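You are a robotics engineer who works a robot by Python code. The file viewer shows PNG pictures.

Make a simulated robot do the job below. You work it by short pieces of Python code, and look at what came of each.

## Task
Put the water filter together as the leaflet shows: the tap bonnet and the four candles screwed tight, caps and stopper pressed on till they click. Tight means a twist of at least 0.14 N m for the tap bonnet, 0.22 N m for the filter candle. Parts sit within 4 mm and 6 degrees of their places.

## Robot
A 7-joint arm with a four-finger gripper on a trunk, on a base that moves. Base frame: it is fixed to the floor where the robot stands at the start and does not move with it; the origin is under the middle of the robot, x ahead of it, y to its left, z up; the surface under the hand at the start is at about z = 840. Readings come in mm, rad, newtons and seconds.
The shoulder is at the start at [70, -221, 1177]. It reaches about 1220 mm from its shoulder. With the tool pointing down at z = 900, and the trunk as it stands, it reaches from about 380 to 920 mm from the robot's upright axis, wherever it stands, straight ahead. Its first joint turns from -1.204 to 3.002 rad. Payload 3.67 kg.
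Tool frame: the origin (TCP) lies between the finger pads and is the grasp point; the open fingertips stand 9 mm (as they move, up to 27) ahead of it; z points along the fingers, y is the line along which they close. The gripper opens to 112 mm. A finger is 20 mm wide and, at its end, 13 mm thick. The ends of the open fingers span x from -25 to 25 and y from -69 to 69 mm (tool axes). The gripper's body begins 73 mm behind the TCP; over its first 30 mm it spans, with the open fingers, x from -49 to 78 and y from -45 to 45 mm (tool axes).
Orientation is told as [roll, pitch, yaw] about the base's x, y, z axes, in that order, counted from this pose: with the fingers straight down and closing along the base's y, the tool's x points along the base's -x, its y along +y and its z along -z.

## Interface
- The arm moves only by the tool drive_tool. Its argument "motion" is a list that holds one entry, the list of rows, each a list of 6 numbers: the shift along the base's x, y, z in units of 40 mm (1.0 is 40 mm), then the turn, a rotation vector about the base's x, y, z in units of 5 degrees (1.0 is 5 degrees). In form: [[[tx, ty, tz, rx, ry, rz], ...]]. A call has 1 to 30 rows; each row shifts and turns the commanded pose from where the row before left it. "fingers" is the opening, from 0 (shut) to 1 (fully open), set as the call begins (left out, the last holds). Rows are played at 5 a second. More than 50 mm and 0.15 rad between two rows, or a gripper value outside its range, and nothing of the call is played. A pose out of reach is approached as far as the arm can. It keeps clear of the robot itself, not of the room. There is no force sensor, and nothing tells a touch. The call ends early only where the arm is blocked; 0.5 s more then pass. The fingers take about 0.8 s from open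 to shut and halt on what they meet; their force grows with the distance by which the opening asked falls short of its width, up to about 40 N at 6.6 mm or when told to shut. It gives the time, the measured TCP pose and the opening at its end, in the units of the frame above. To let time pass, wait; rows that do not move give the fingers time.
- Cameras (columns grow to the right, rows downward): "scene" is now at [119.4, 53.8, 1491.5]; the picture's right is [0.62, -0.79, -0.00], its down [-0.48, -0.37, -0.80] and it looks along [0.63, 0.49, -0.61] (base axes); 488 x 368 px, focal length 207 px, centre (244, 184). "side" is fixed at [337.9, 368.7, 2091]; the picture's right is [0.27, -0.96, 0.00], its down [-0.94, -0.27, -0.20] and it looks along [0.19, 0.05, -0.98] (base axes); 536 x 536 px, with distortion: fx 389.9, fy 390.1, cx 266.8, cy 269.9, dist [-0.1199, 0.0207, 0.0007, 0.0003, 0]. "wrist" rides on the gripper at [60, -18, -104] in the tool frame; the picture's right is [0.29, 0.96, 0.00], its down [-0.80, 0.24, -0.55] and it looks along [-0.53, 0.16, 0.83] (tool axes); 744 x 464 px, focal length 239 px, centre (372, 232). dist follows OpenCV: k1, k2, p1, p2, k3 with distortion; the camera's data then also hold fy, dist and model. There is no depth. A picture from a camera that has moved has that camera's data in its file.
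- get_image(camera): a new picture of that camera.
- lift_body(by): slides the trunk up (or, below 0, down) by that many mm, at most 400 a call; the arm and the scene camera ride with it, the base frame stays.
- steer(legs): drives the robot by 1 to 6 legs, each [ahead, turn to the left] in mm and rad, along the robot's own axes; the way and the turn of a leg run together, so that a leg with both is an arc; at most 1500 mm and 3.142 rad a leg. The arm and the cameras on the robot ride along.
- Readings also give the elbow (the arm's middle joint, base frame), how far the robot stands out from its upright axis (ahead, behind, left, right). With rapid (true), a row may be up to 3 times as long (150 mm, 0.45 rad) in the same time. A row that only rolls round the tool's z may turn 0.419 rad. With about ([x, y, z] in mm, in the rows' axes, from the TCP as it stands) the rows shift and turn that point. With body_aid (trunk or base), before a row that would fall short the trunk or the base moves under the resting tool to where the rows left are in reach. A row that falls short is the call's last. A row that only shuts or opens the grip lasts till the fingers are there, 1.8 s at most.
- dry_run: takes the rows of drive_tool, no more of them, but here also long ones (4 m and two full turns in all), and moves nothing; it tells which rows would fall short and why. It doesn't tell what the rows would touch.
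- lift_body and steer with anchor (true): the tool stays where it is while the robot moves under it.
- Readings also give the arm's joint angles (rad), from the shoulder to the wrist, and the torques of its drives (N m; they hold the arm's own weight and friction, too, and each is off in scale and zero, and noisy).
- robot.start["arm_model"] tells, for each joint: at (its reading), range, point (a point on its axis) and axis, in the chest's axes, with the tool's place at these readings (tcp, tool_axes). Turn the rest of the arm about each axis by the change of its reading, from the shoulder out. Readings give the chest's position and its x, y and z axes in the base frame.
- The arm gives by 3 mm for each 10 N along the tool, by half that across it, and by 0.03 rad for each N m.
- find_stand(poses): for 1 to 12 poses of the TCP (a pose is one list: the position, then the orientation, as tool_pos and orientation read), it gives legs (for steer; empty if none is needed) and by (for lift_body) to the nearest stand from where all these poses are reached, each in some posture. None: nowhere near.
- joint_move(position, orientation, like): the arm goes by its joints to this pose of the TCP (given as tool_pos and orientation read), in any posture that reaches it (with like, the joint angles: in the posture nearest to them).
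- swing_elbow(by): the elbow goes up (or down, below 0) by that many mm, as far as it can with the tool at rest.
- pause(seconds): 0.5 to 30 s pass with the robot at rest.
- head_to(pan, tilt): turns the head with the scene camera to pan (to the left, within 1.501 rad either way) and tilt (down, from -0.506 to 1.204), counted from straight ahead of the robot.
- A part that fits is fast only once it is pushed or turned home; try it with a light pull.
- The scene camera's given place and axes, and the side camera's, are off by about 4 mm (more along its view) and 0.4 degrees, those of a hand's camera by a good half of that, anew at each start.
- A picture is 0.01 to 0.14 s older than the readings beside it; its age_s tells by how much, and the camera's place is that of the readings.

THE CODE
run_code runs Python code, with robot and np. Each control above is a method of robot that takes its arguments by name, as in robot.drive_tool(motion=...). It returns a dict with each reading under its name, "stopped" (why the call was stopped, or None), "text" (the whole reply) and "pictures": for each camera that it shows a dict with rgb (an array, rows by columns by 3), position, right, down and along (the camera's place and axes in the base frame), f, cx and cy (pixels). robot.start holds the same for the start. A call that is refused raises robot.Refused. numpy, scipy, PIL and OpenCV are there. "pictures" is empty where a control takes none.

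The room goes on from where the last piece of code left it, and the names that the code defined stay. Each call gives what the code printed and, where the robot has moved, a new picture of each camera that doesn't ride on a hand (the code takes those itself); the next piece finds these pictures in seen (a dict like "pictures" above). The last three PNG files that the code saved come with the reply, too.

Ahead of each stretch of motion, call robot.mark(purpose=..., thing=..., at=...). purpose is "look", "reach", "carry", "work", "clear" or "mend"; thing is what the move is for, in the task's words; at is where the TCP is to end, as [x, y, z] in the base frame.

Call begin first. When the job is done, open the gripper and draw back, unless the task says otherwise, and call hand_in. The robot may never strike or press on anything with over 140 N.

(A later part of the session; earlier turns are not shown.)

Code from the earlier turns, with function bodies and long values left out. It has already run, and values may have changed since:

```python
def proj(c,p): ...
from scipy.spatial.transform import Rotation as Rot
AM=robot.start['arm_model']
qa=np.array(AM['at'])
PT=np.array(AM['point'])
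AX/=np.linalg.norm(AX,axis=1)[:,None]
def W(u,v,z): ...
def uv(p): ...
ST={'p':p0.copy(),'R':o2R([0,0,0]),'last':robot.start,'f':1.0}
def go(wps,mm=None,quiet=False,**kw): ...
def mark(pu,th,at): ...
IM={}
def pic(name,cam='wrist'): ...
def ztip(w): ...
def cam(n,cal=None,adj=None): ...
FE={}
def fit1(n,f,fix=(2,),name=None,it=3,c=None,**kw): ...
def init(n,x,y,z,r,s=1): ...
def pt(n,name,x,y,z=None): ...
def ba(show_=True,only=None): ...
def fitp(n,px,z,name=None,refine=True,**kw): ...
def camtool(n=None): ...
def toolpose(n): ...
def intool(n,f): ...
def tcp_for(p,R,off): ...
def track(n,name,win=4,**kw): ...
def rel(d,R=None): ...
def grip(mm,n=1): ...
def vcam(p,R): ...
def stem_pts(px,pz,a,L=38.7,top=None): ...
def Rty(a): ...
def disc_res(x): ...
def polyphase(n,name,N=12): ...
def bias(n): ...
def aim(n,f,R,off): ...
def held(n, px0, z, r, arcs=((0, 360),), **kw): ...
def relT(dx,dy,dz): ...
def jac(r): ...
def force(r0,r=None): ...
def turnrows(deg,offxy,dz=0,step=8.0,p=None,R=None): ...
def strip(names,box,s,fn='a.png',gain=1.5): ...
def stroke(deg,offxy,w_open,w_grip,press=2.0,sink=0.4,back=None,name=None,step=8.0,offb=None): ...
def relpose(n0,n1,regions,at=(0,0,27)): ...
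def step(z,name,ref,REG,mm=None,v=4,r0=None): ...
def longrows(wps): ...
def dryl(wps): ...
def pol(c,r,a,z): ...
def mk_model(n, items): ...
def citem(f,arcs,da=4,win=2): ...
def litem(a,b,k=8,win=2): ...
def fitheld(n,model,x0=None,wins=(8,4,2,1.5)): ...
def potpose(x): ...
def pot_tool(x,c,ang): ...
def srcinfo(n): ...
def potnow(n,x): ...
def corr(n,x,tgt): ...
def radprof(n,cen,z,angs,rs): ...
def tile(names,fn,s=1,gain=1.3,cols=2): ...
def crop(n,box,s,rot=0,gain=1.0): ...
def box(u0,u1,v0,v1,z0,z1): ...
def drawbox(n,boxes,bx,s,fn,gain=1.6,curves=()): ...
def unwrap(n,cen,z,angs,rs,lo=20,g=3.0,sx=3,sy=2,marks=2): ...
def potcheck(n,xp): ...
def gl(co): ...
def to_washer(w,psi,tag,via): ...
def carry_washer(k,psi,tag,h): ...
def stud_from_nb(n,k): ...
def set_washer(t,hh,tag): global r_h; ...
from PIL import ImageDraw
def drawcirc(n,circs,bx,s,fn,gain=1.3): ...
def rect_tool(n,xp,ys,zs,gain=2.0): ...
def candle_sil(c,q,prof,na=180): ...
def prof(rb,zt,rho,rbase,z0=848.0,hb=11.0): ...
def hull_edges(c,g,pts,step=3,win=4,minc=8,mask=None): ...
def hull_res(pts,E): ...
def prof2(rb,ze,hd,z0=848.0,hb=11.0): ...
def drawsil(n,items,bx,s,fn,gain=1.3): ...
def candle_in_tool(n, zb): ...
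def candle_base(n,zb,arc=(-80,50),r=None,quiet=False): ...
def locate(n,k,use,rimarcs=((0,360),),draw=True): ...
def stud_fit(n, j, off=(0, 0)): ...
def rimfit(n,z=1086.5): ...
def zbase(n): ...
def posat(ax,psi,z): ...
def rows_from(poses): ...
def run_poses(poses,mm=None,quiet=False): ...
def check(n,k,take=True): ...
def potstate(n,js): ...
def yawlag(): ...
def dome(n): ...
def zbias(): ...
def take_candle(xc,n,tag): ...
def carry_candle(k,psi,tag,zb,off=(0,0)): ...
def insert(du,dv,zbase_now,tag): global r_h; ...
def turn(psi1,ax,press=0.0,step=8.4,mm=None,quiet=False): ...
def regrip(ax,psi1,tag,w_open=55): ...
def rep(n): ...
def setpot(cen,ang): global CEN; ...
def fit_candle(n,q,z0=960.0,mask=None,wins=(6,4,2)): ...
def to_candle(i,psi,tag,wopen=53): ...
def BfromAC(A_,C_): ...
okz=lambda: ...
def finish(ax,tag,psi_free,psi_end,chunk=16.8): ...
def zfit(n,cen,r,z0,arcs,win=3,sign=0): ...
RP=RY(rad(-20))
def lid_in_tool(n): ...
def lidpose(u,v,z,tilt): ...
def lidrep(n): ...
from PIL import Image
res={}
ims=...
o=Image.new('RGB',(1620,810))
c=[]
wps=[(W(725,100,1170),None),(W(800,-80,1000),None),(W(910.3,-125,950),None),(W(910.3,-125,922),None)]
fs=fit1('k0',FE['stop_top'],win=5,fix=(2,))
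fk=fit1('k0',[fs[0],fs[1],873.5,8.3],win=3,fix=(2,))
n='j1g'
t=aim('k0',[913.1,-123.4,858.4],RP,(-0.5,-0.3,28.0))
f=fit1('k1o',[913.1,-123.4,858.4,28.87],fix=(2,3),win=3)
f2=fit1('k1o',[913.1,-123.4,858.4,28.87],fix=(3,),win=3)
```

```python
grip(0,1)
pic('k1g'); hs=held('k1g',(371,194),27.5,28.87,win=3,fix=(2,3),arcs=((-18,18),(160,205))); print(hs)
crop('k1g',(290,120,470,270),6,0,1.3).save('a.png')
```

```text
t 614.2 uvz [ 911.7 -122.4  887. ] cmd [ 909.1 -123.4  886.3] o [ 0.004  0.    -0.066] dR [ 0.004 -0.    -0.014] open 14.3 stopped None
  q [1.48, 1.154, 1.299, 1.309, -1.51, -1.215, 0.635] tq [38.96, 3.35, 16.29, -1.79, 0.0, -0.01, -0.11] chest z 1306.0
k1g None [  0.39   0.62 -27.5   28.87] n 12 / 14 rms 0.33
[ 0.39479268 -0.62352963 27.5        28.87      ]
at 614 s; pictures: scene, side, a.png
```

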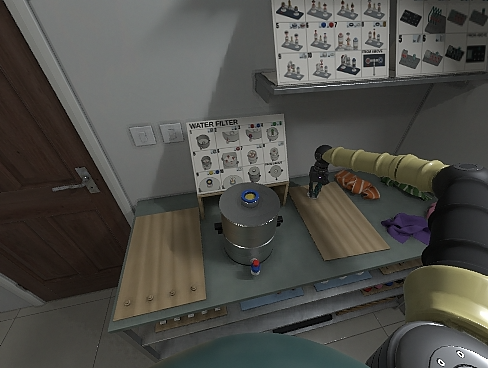

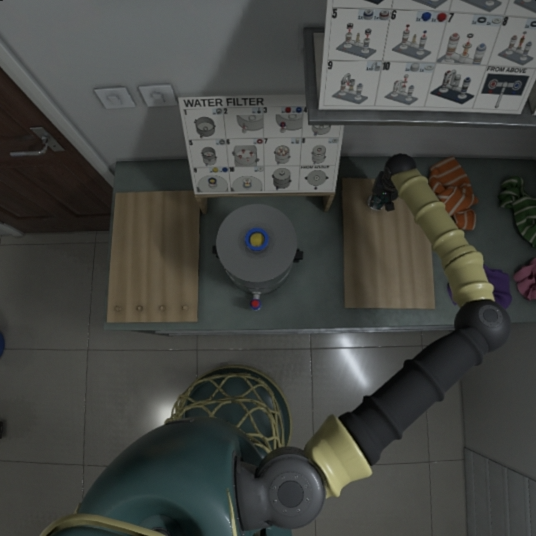

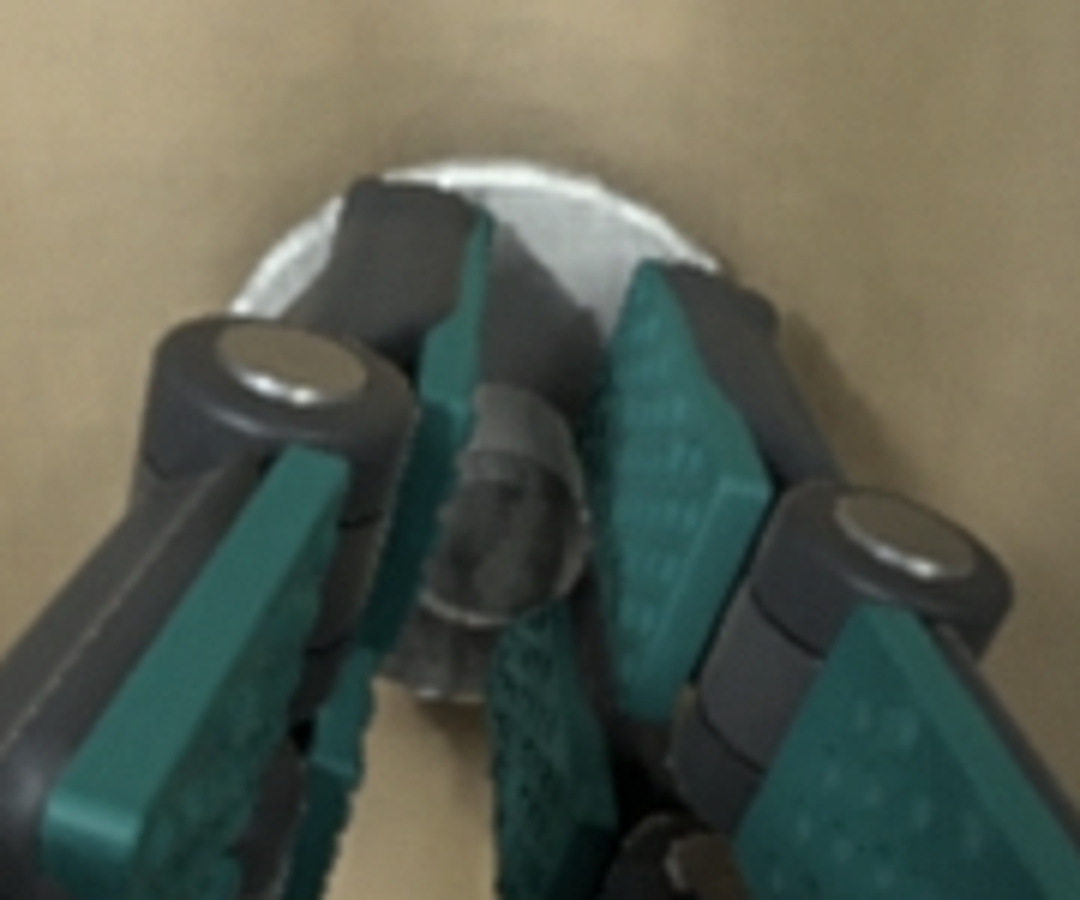

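```python
HS=np.array([0.3,-0.6,37.9])
t=aim('j2',[712.7,277.9,1120.7+6],RP,HS); tu=uv(t); print(tu)
mark('carry','white stopper',t-np.array([0,0,12]))
go([(W(909.1,-123.4,935),None),(W(800,-75,1008),None),(W(725,100,1175),None),(W(tu[0],tu[1],1188),None),(t,None)],blend=40)
pic('k2'); r_k=ST['last']
hs=held('k2',(371,194),27.5,28.87,win=3,fix=(2,3),arcs=((-18,18),(160,205))); print(hs)
f=fit1('k2',[713,278.2,1090.6,107.9],fix=(3,),win=4); print('cup by lid',intool('k2',[f[0],f[1],f[2]+30.1]))
drawcirc('k2',[([f[0],f[1],f[2]+30.1,30],(255,0,0))],(290,110,470,260),6,'a.png',1.3)
pic('sk2','scene'); crop('sk2',(225,165,275,220),16,0,1.6).save('b.png')
```

```text
[ 710.6198828   276.96008617 1162.84836045]
t 619.0 uvz [ 712.7  277.6 1164.1] cmd [ 710.6  277.  1162.8] o [ 0.001 -0.002 -0.068] dR [ 0.001 -0.002 -0.016] open 14.1 stopped None
  q [1.799, 1.012, 1.466, 2.129, -1.424, -1.581, 1.597] tq [35.13, -5.86, 17.28, -3.98, -0.08, 0.11, -0.11] chest z 1308.3
k2 None [  1.2    1.02 -27.5   28.87] n 14 / 15 rms 0.16
[ 1.19937012 -1.02171335 27.5        28.87      ]
k2 None [ 712.25  278.13 1091.22  107.9 ] n 46 / 51 rms 0.25
cup by lid [ 0.76057803  0.37394092 42.50454536]
at 619 s; pictures: scene, side, a.png, b.png
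```

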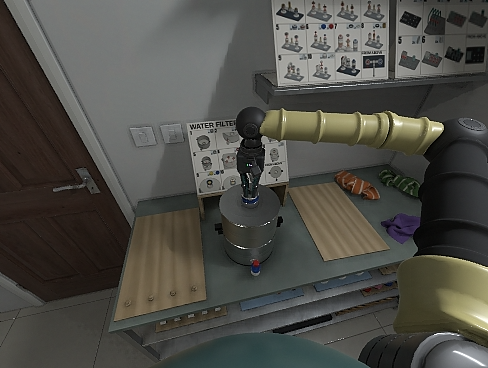

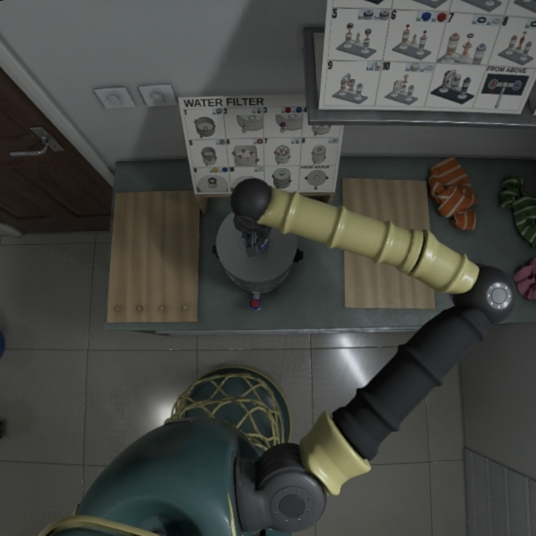

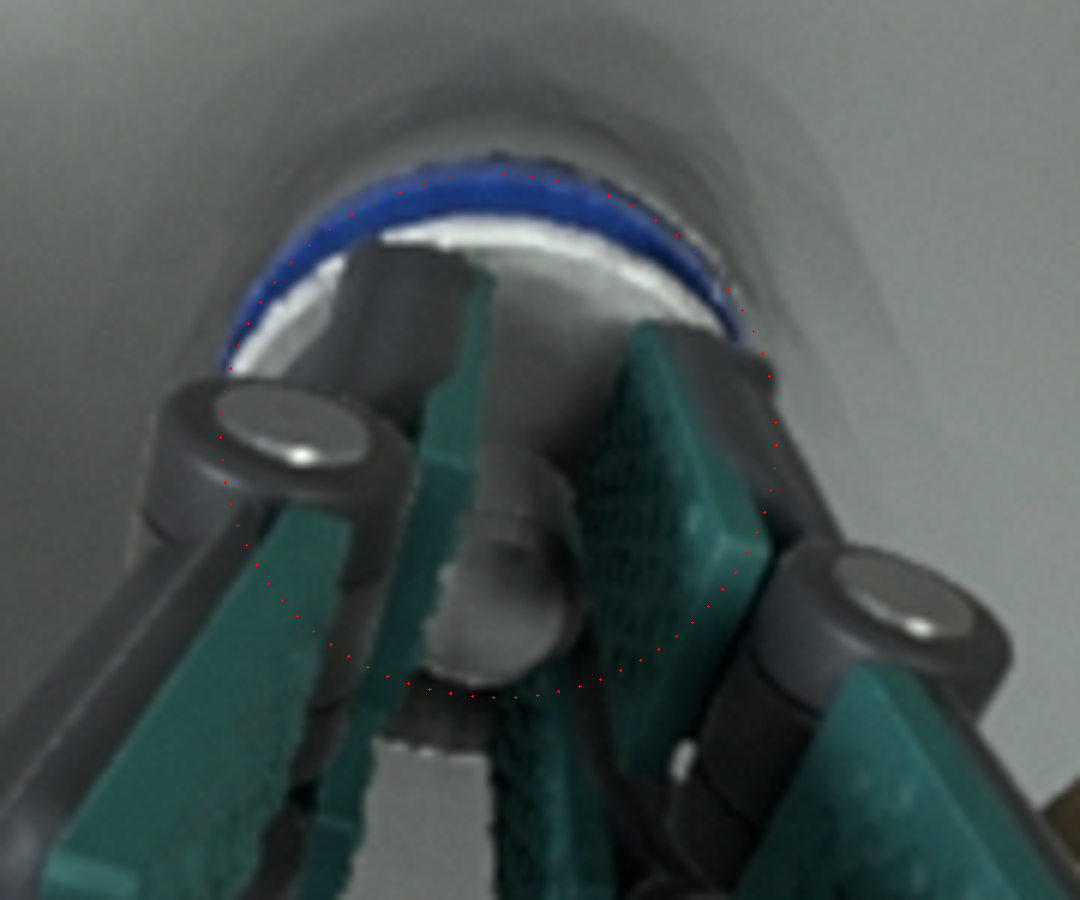

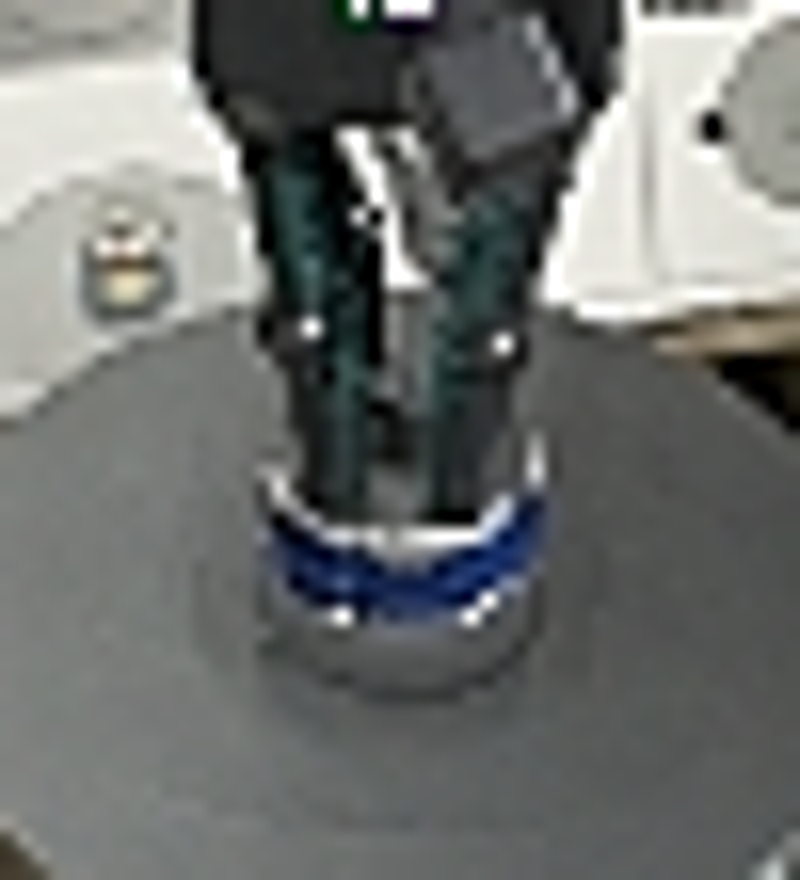

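```python
def stoprep(n):
    pic(n); F=force(r_k)
    import io,contextlib
    with contextlib.redirect_stdout(io.StringIO()):
        hs=held(n,(371,194),27.5,28.87,win=3,fix=(2,3),arcs=((-18,18),(160,205)))
        f=fit1(n,[713,278.2,1090.6,107.9],fix=(3,),win=4)
    c=intool(n,[f[0],f[1],f[2]+30.1])
    print(n,'stopper',hs[:2].round(2),'cup by lid',c.round(2),'lid',f[:3].round(2),'F',F)
    pic('s'+n,'scene')
    return c
go([(relT(-0.9,0.55,-3),None),(relT(-0.9,0.55,-8),None)],v=5)
stoprep('k3')
strip(['k2','k3'],(320,125,425,245),7,'a.png',1.2)
strip(['sk2','sk3'],(232,180,268,216),18,'b.png',1.5)
```

```text
t 619.8 uvz [ 715.2  276.7 1155.9] cmd [ 711.7  277.2 1154.8] o [ 0.001 -0.003 -0.067] dR [ 0.001 -0.003 -0.015] open 14.1 stopped None
  q [1.775, 1.014, 1.475, 2.131, -1.442, -1.58, 1.599] tq [36.1, -5.58, 17.41, -2.85, 0.09, 0.09, -0.14] chest z 1308.6
Traceback (most recent call last):
  File "code219", line 12, in <module>
    stoprep('k3')
    ~~~~~~~^^^^^^
  File "code219", line 2, in stoprep
    pic(n); F=force(r_k)
              ~~~~~^^^^^
  File "code37", line 10, in force
    r=r or ST['last'];J=jac(r);dt=np.array(r['joint torques'])-np.array(r0['joint torques'])
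                        ~~~^^^
  File "code37", line 3, in jac
    q=np.array(r['joint angles']);p,R,pts=fk(q);J=np.zeros((6,7))
                                          ~~^^^
TypeError: 'numpy.ndarray' object is not callable
at 620 s; pictures: scene, side
```

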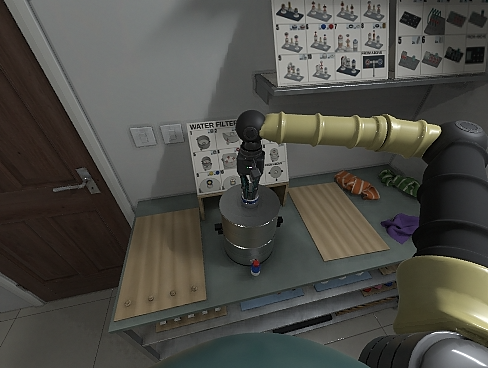

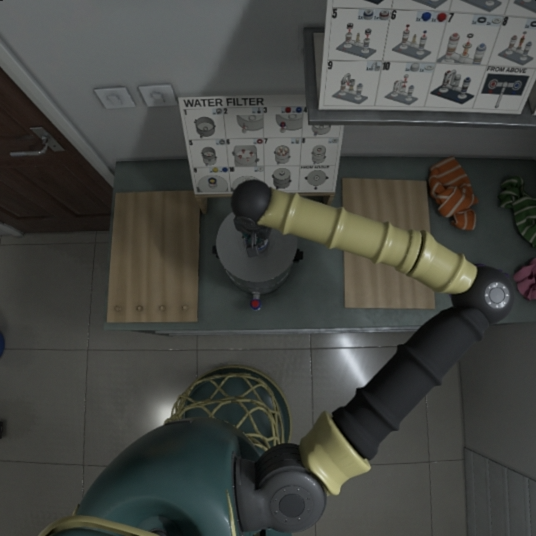

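```python
def fk(q):
    R=np.eye(3);t=np.zeros(3);pts=[]
    for i in range(7):
        pts.append(R@PT[i]+t)
        Ri=Rot.from_rotvec(AX[i]*(q[i]-qa[i])).as_matrix()
        t=t+R@(PT[i]-Ri@PT[i]);R=R@Ri
    return R@np.array(AM['tcp'])+t,R@np.array(AM['tool_axes']).T,np.array(pts)
stoprep('k3')
strip(['k2','k3'],(320,125,425,245),7,'a.png',1.2)
strip(['sk2','sk3'],(232,180,268,216),18,'b.png',1.5)
```

```text
k3 stopper [ 1.05 -1.24] cup by lid [ 1.82  0.11 33.71] lid [ 714.29  277.71 1090.9 ] F [ 1.3 -0.1 -0.9]
at 620 s; pictures: a.png, b.png
```

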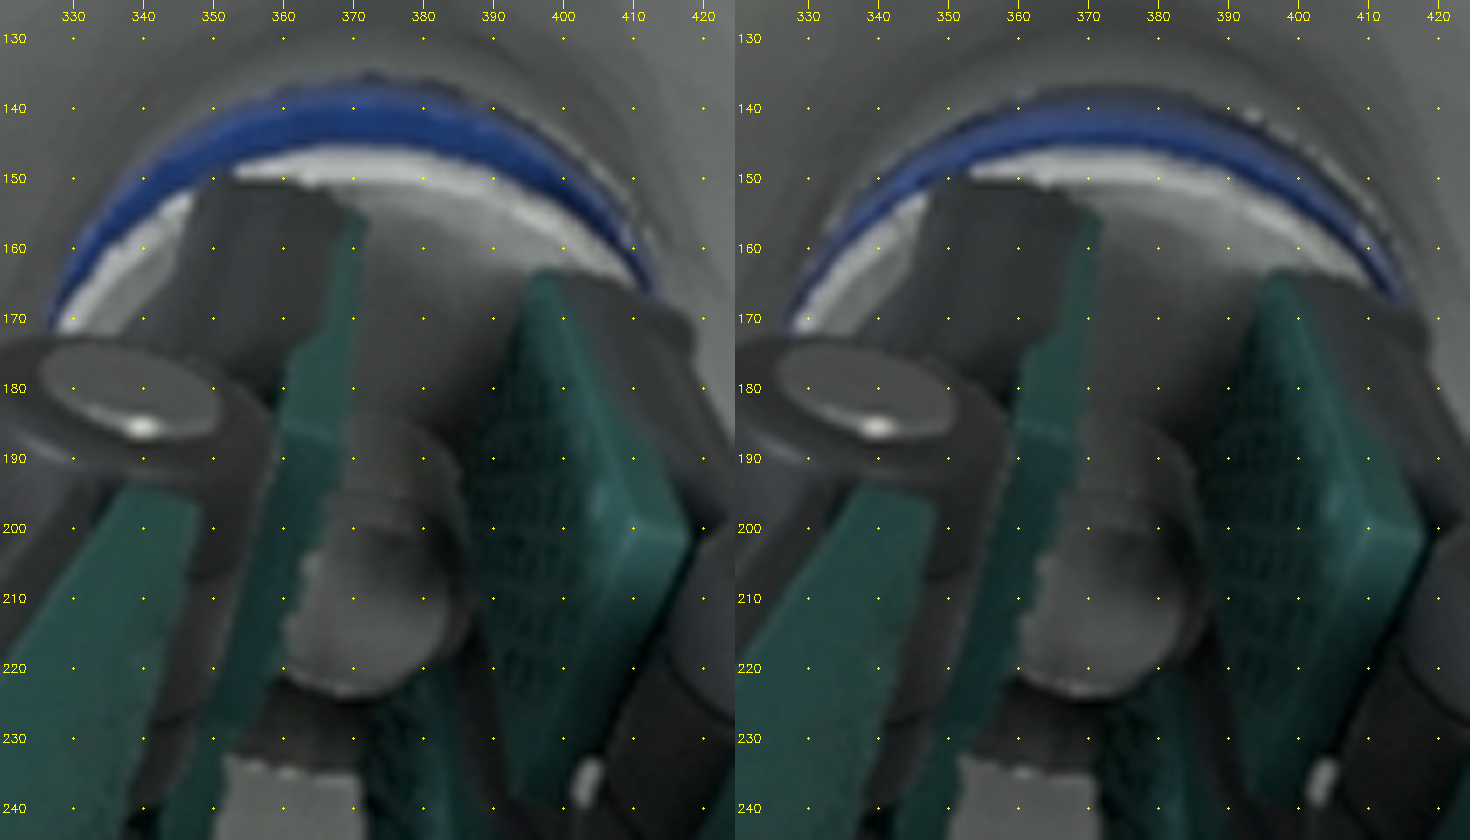

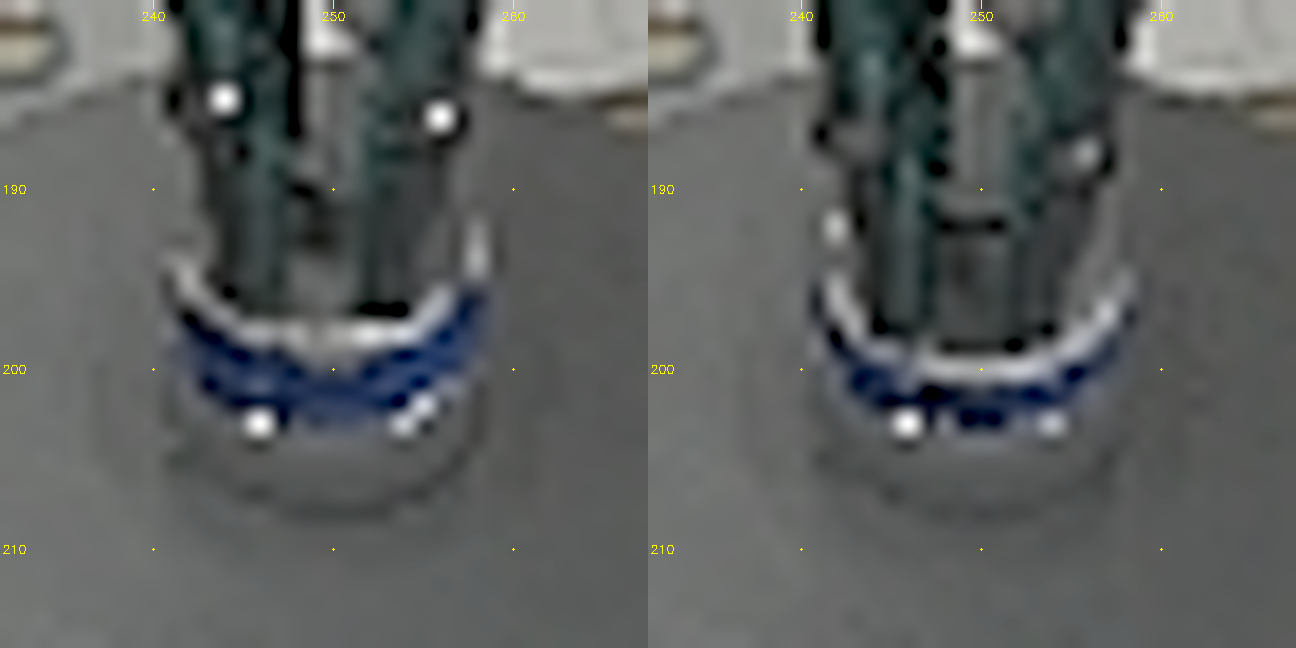

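```python
mark('work','white stopper',ST['p']-np.array([0,0,14]))
go([(relT(0.6,0.8,-4),None)],v=4)
c4=stoprep('k4')
strip(['k3','k4'],(320,125,425,245),7,'a.png',1.2)
```

```text
t 620.5 uvz [ 715.2  279.1 1153.9] cmd [ 711.4  278.1 1150.8] o [-0.002  0.    -0.065] dR [-0.002  0.    -0.013] open 14.1 stopped None
  q [1.775, 1.011, 1.473, 2.128, -1.44, -1.578, 1.599] tq [31.65, -4.39, 13.64, -3.22, -0.01, 0.31, 0.15] chest z 1308.8
k4 stopper [ 1.02 -1.51] cup by lid [ 1.26 -0.88 32.55] lid [ 713.91  278.82 1091.04] F [ 0.1 -0.   7.6]
at 621 s; pictures: scene, side, a.png
```

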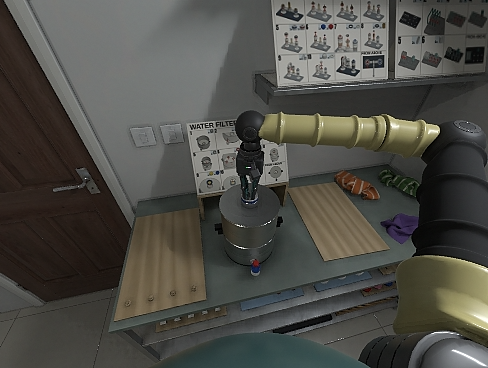

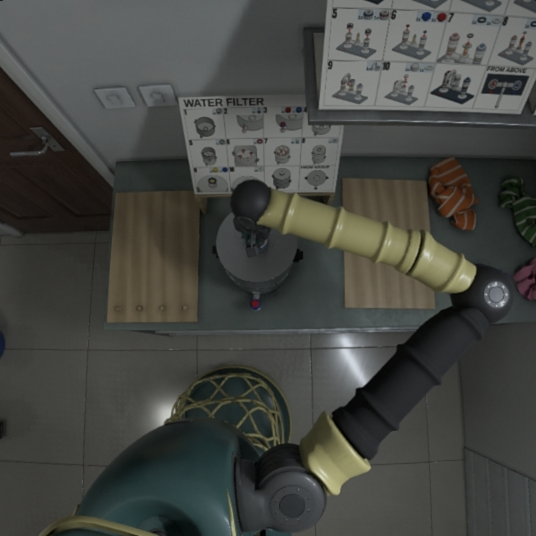

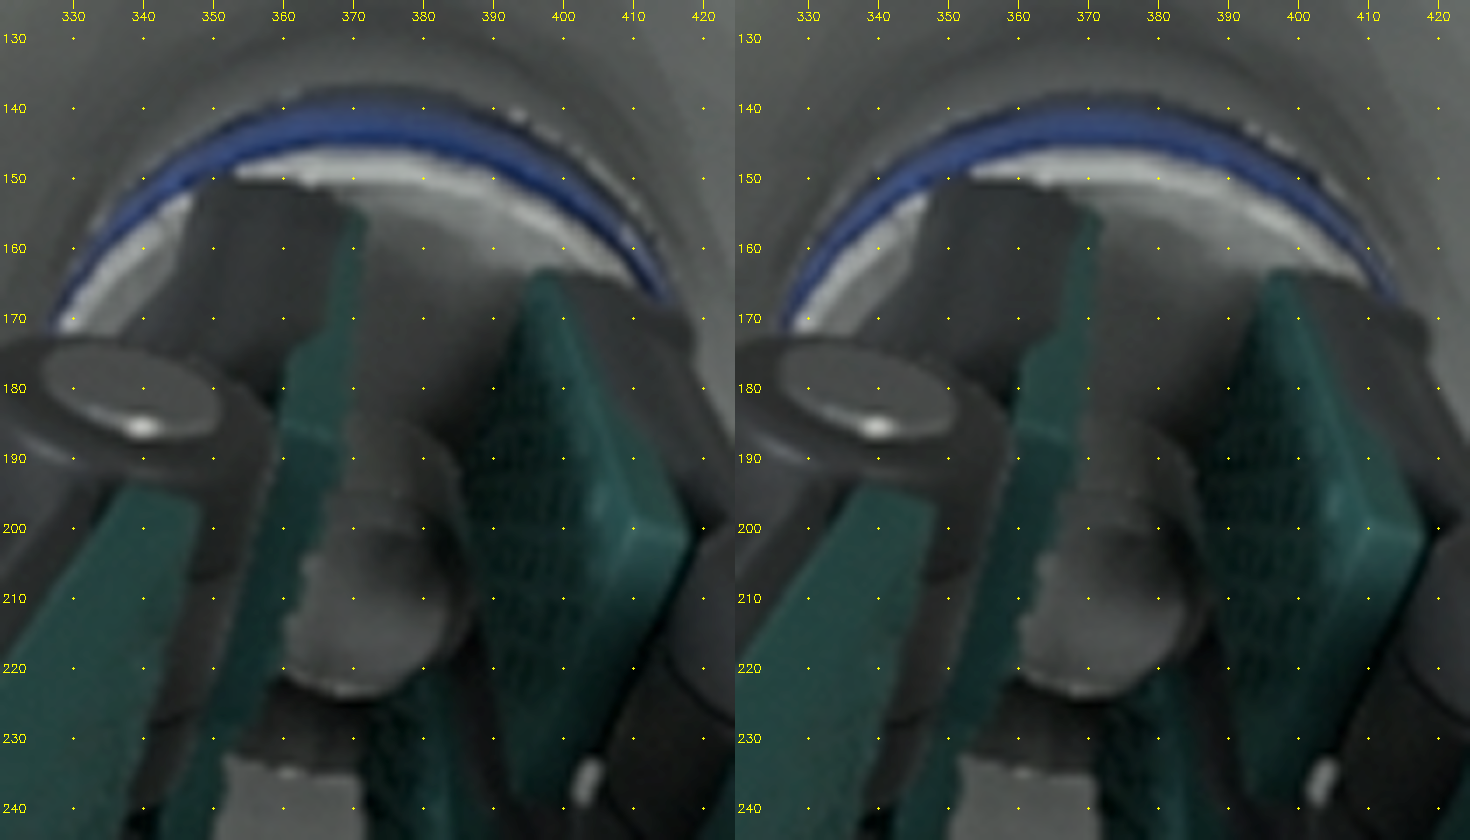

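```python
go([rel((0,0,-9))],v=4)
c5=stoprep('k5')
strip(['k4','k5'],(320,125,425,245),7,'a.png',1.2)
strip(['sk4','sk5'],(232,180,268,216),18,'b.png',1.5)
```

```text
t 621.6 uvz [ 715.2  279.1 1153.8] cmd [ 711.4  278.1 1141.8] o [ 0.002 -0.004 -0.068] dR [ 0.002 -0.004 -0.016] open 14.1 stopped None
  q [1.777, 1.011, 1.468, 2.128, -1.445, -1.574, 1.597] tq [20.7, -5.14, 5.73, -0.7, 0.18, 0.35, -0.2] chest z 1309.7
k5 stopper [ 1.03 -1.65] cup by lid [ 1.35 -0.8  32.48] lid [ 713.08  278.4  1090.97] F [ 1.4 -1.  25.5]
at 622 s; pictures: scene, side, a.png, b.png
```

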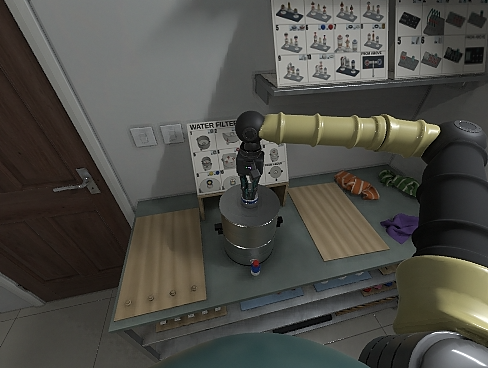

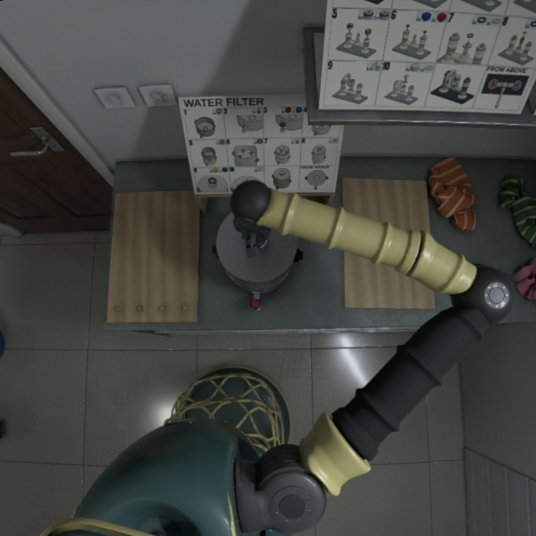

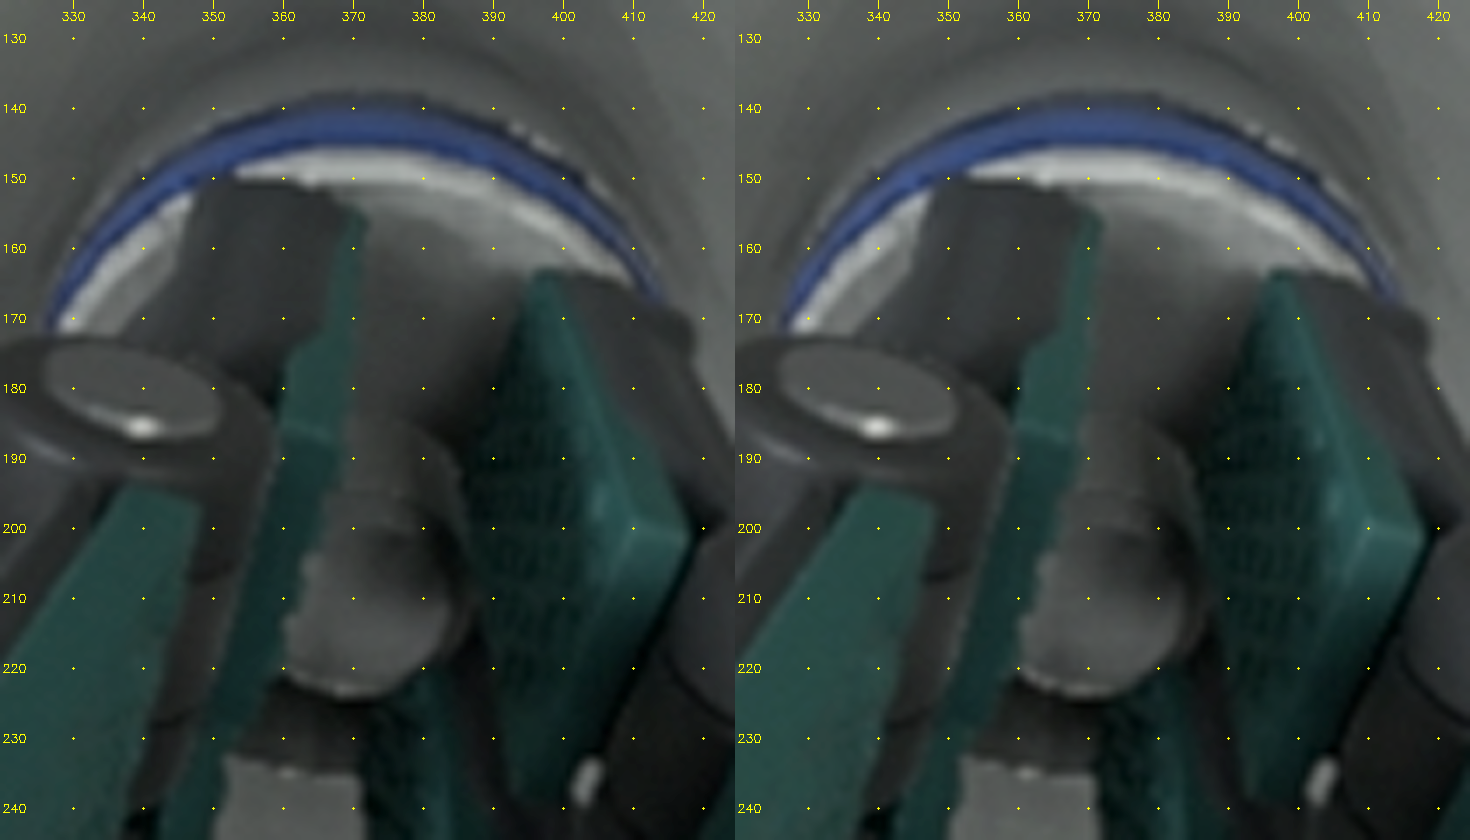

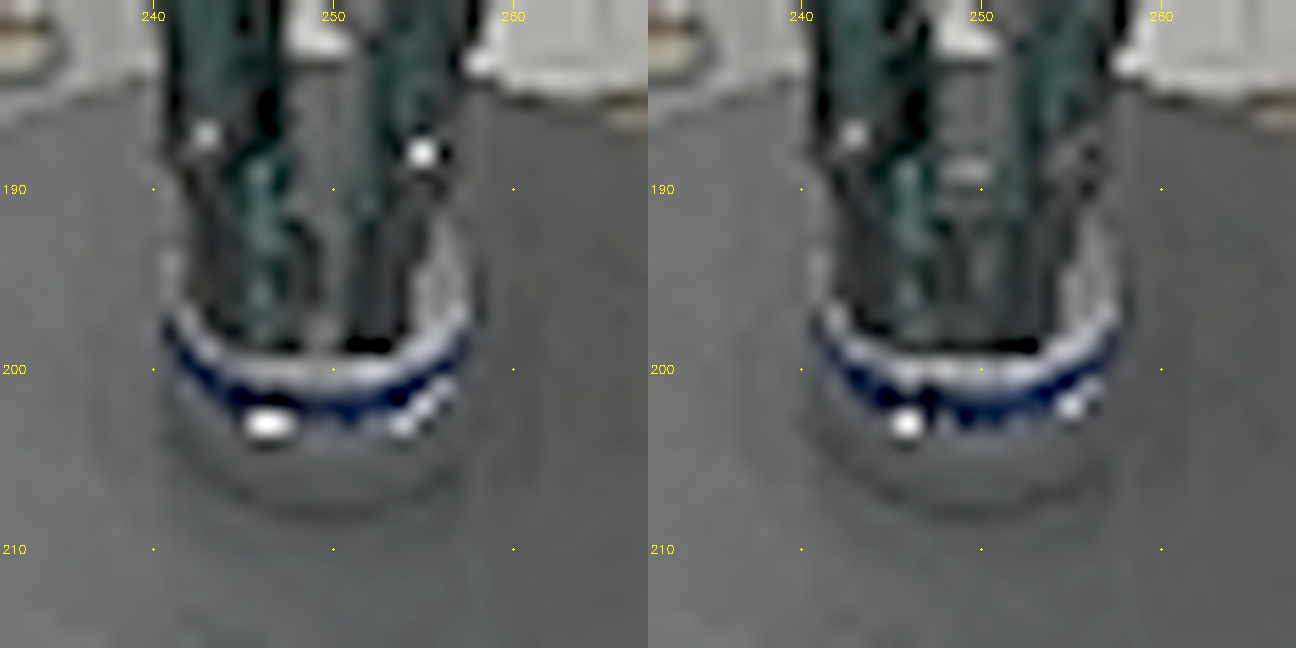

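```python
go([rel((0,0,-5))],v=3)
c6=stoprep('k6')
strip(['k5','k6'],(320,125,425,245),7,'a.png',1.2)
```

```text
t 622.2 uvz [ 715.1  279.1 1153.7] cmd [ 711.4  278.1 1136.8] o [ 0.003 -0.009 -0.068] dR [ 0.002 -0.009 -0.016] open 14.1 stopped None
  q [1.777, 1.012, 1.466, 2.129, -1.449, -1.571, 1.599] tq [14.9, -7.66, -1.32, -0.6, 0.6, 0.79, -0.07] chest z 1309.4
k6 stopper [ 1.03 -1.12] cup by lid [ 1.3  -1.07 32.46] lid [ 713.51  278.44 1090.94] F [ 1.2 -3.6 40. ]
at 622 s; pictures: scene, side, a.png
```

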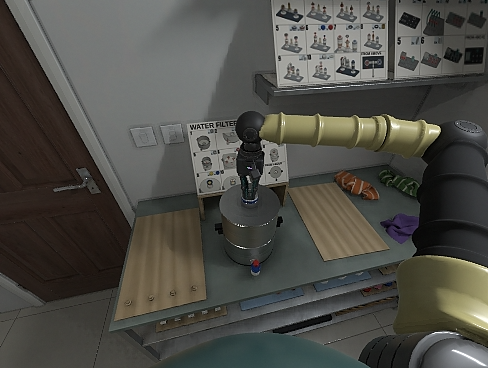

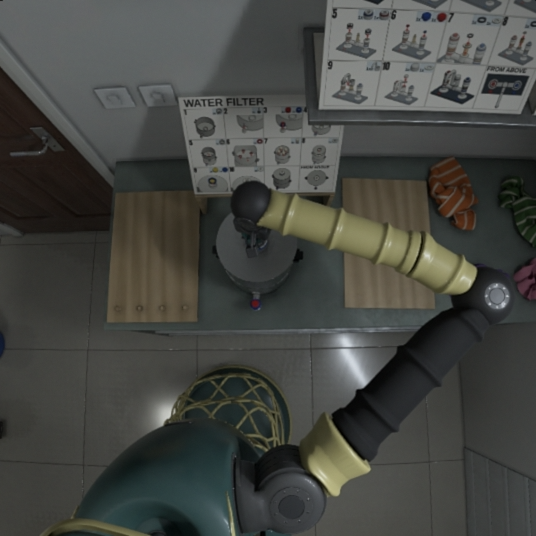

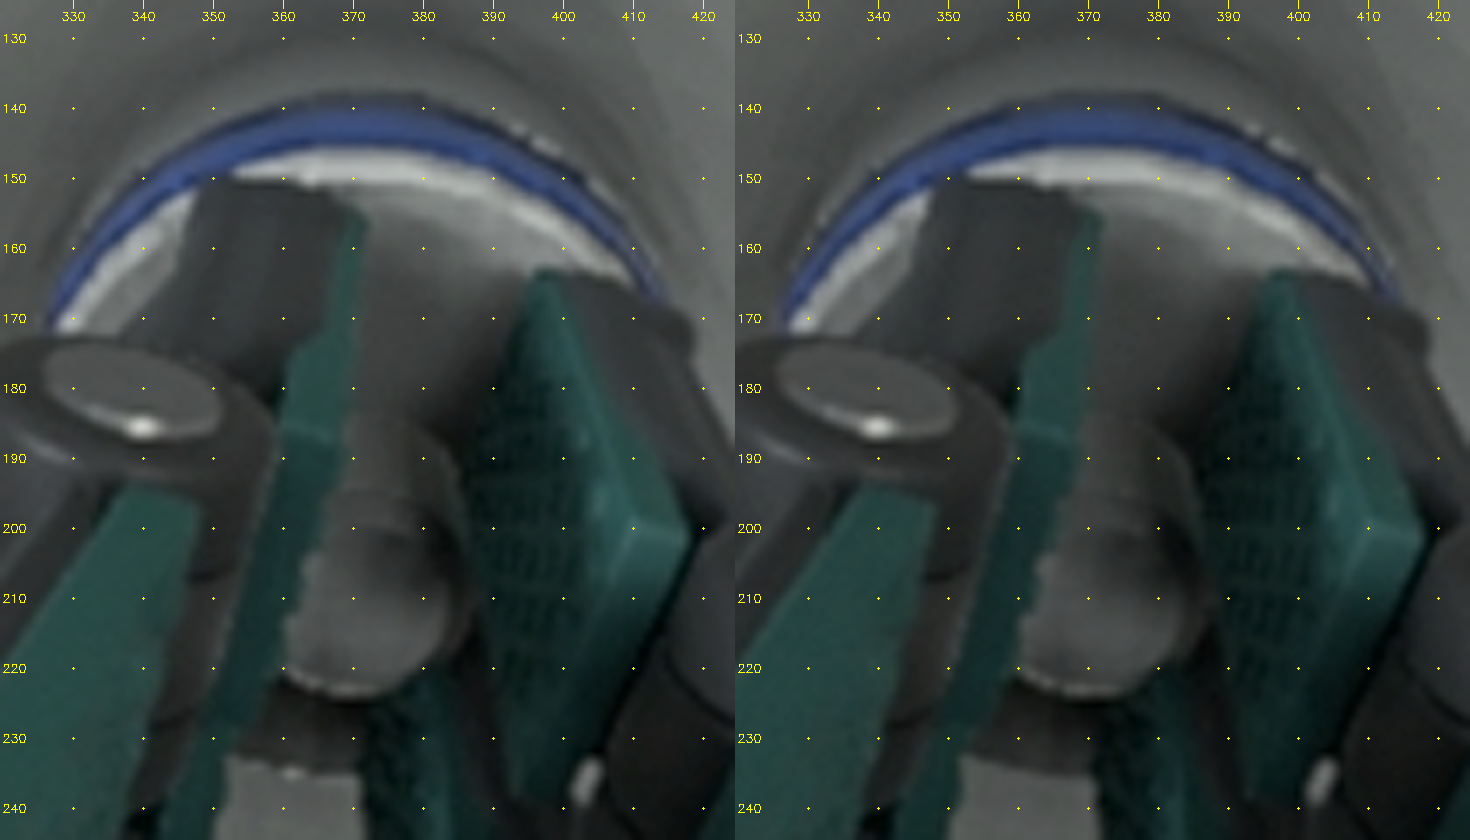

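```python
ims=[]
for n in ('j1g','g7','t2','i1o'):
    f=fit1(n,FE['stop_top'],win=5,fix=(2,))
    cc=cam(n); d=uv(np.array(cc['position']))-f[:3]; a=np.arctan2(d[1],d[0])
    P=W(f[0]+28.9*np.cos(a),f[1]+28.9*np.sin(a),856.5); p=np.array(proj(cc,P[None])).ravel(); x,y=int(p[0]),int(p[1])
    bx=(x-20,y-20,x+20,y+20)
    im=crop(n,bx,20,0,1.2); dd=ImageDraw.Draw(im)
    for dz,col in ((0,(255,0,0)),(2,(255,160,0)),(4,(0,255,0)),(6,(0,200,255))):
        for an in np.radians(np.arange(-40,41,4))+a:
            q=(np.array(proj(cc,W(f[0]+f[3]*np.cos(an),f[1]+f[3]*np.sin(an),f[2]-dz)[None])).ravel()+0.5-np.array(bx[:2]))*20
            dd.ellipse([q[0]-2,q[1]-2,q[0]+2,q[1]+2],fill=col)
    ims.append(im)
o=Image.new('RGB',(1600,1600))
for i,im in enumerate(ims): o.paste(im,((i%2)*800,(i//2)*800))
o.save('a.png')
```

```text
j1g None [ 913.46 -122.86  858.41   28.89] n 68 / 71 rms 0.23
g7 None [ 913.52 -123.95  858.41   28.8 ] n 57 / 58 rms 0.21
t2 None [ 913.04 -124.3   858.41   28.82] n 66 / 68 rms 0.25
i1o None [ 913.8  -123.32  858.41   29.02] n 56 / 65 rms 0.22
at 622 s; pictures: a.png
```

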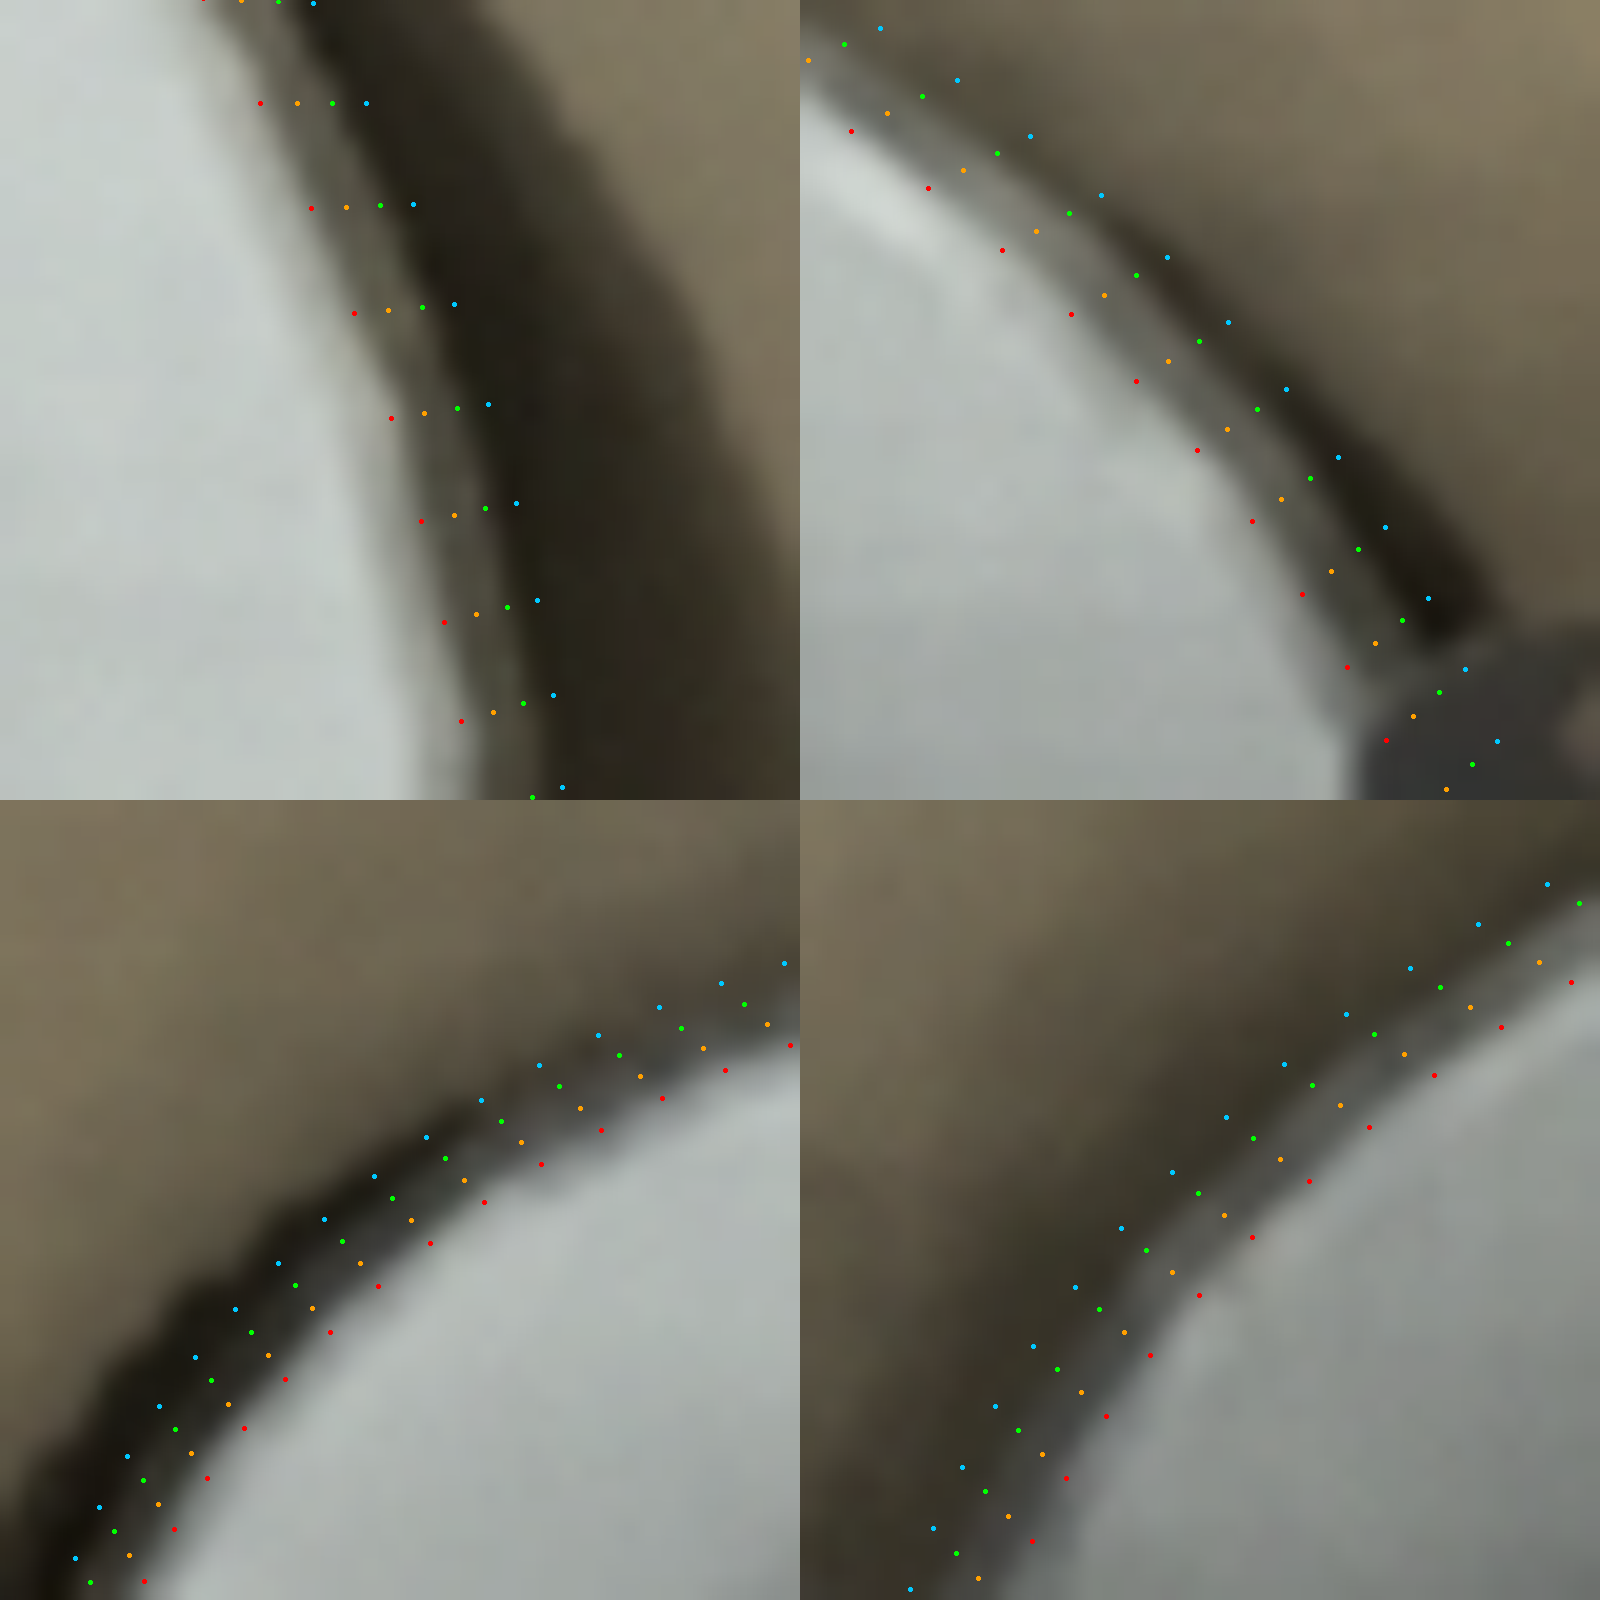

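```python
mark('work','white stopper',W(711.4,278.1,1156.4))
go([(W(711.4,278.1,1152),None),(W(711.4,278.1,1156.4),None)],v=6)
c7=stoprep('k7')
strip(['k3','k6','k7'],(345,128,400,160),10,'a.png',1.2)
strip(['sk3','sk6','sk7'],(235,188,265,212),18,'b.png',1.5)
for n in ('k3','k4','k5','k6','k7'):
    g=IM[n]['rgb'].astype(float)[132:150,367:376].mean(1)
    print(n,'B-R',(g[:,2]-g[:,0]).round().astype(int).tolist()); print('    G ',g[:,1].round().astype(int).tolist())
```

```text
t 624.0 uvz [ 714.6  278.2 1156. ] cmd [ 711.4  278.1 1156.4] o [ 0.001 -0.001 -0.069] dR [ 0.001 -0.001 -0.017] open 14.1 stopped None
  q [1.789, 1.012, 1.471, 2.129, -1.431, -1.581, 1.599] tq [35.89, -6.73, 16.27, -4.26, -0.11, 0.09, -0.01] chest z 1304.8
k7 stopper [ 1.03 -1.19] cup by lid [ 1.48 -0.61 35.99] lid [ 713.25  278.6  1090.21] F [-0.3 -0.1  1.3]
k3 B-R [3, 3, 3, 3, 4, 7, 14, 23, 36, 47, 59, 66, 62, 46, 27, 13, 5, 3]
    G  [62, 66, 69, 72, 67, 51, 47, 50, 54, 55, 56, 54, 41, 50, 87, 121, 149, 159]
k4 B-R [3, 3, 3, 3, 4, 5, 8, 15, 27, 41, 53, 59, 57, 41, 22, 9, 4, 3]
    G  [59, 62, 65, 68, 71, 66, 52, 47, 50, 55, 57, 57, 49, 51, 90, 124, 150, 158]
k5 B-R [3, 3, 3, 3, 3, 5, 10, 18, 31, 46, 57, 63, 60, 44, 22, 9, 4, 3]
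    G  [65, 69, 73, 76, 78, 73, 57, 52, 54, 61, 63, 63, 55, 56, 98, 134, 160, 172]
k6 B-R [3, 3, 3, 3, 4, 6, 10, 17, 29, 43, 54, 59, 56, 41, 21, 8, 4, 3]
    G  [60, 64, 67, 69, 72, 66, 53, 49, 51, 56, 57, 58, 51, 51, 89, 123, 145, 157]
k7 B-R [3, 3, 3, 5, 7, 10, 14, 21, 36, 53, 65, 71, 66, 46, 23, 9, 3, 3]
    G  [72, 75, 79, 79, 64, 54, 52, 51, 56, 66, 67, 67, 58, 59, 108, 147, 166, 178]
at 624 s; pictures: scene, side, a.png, b.png
```

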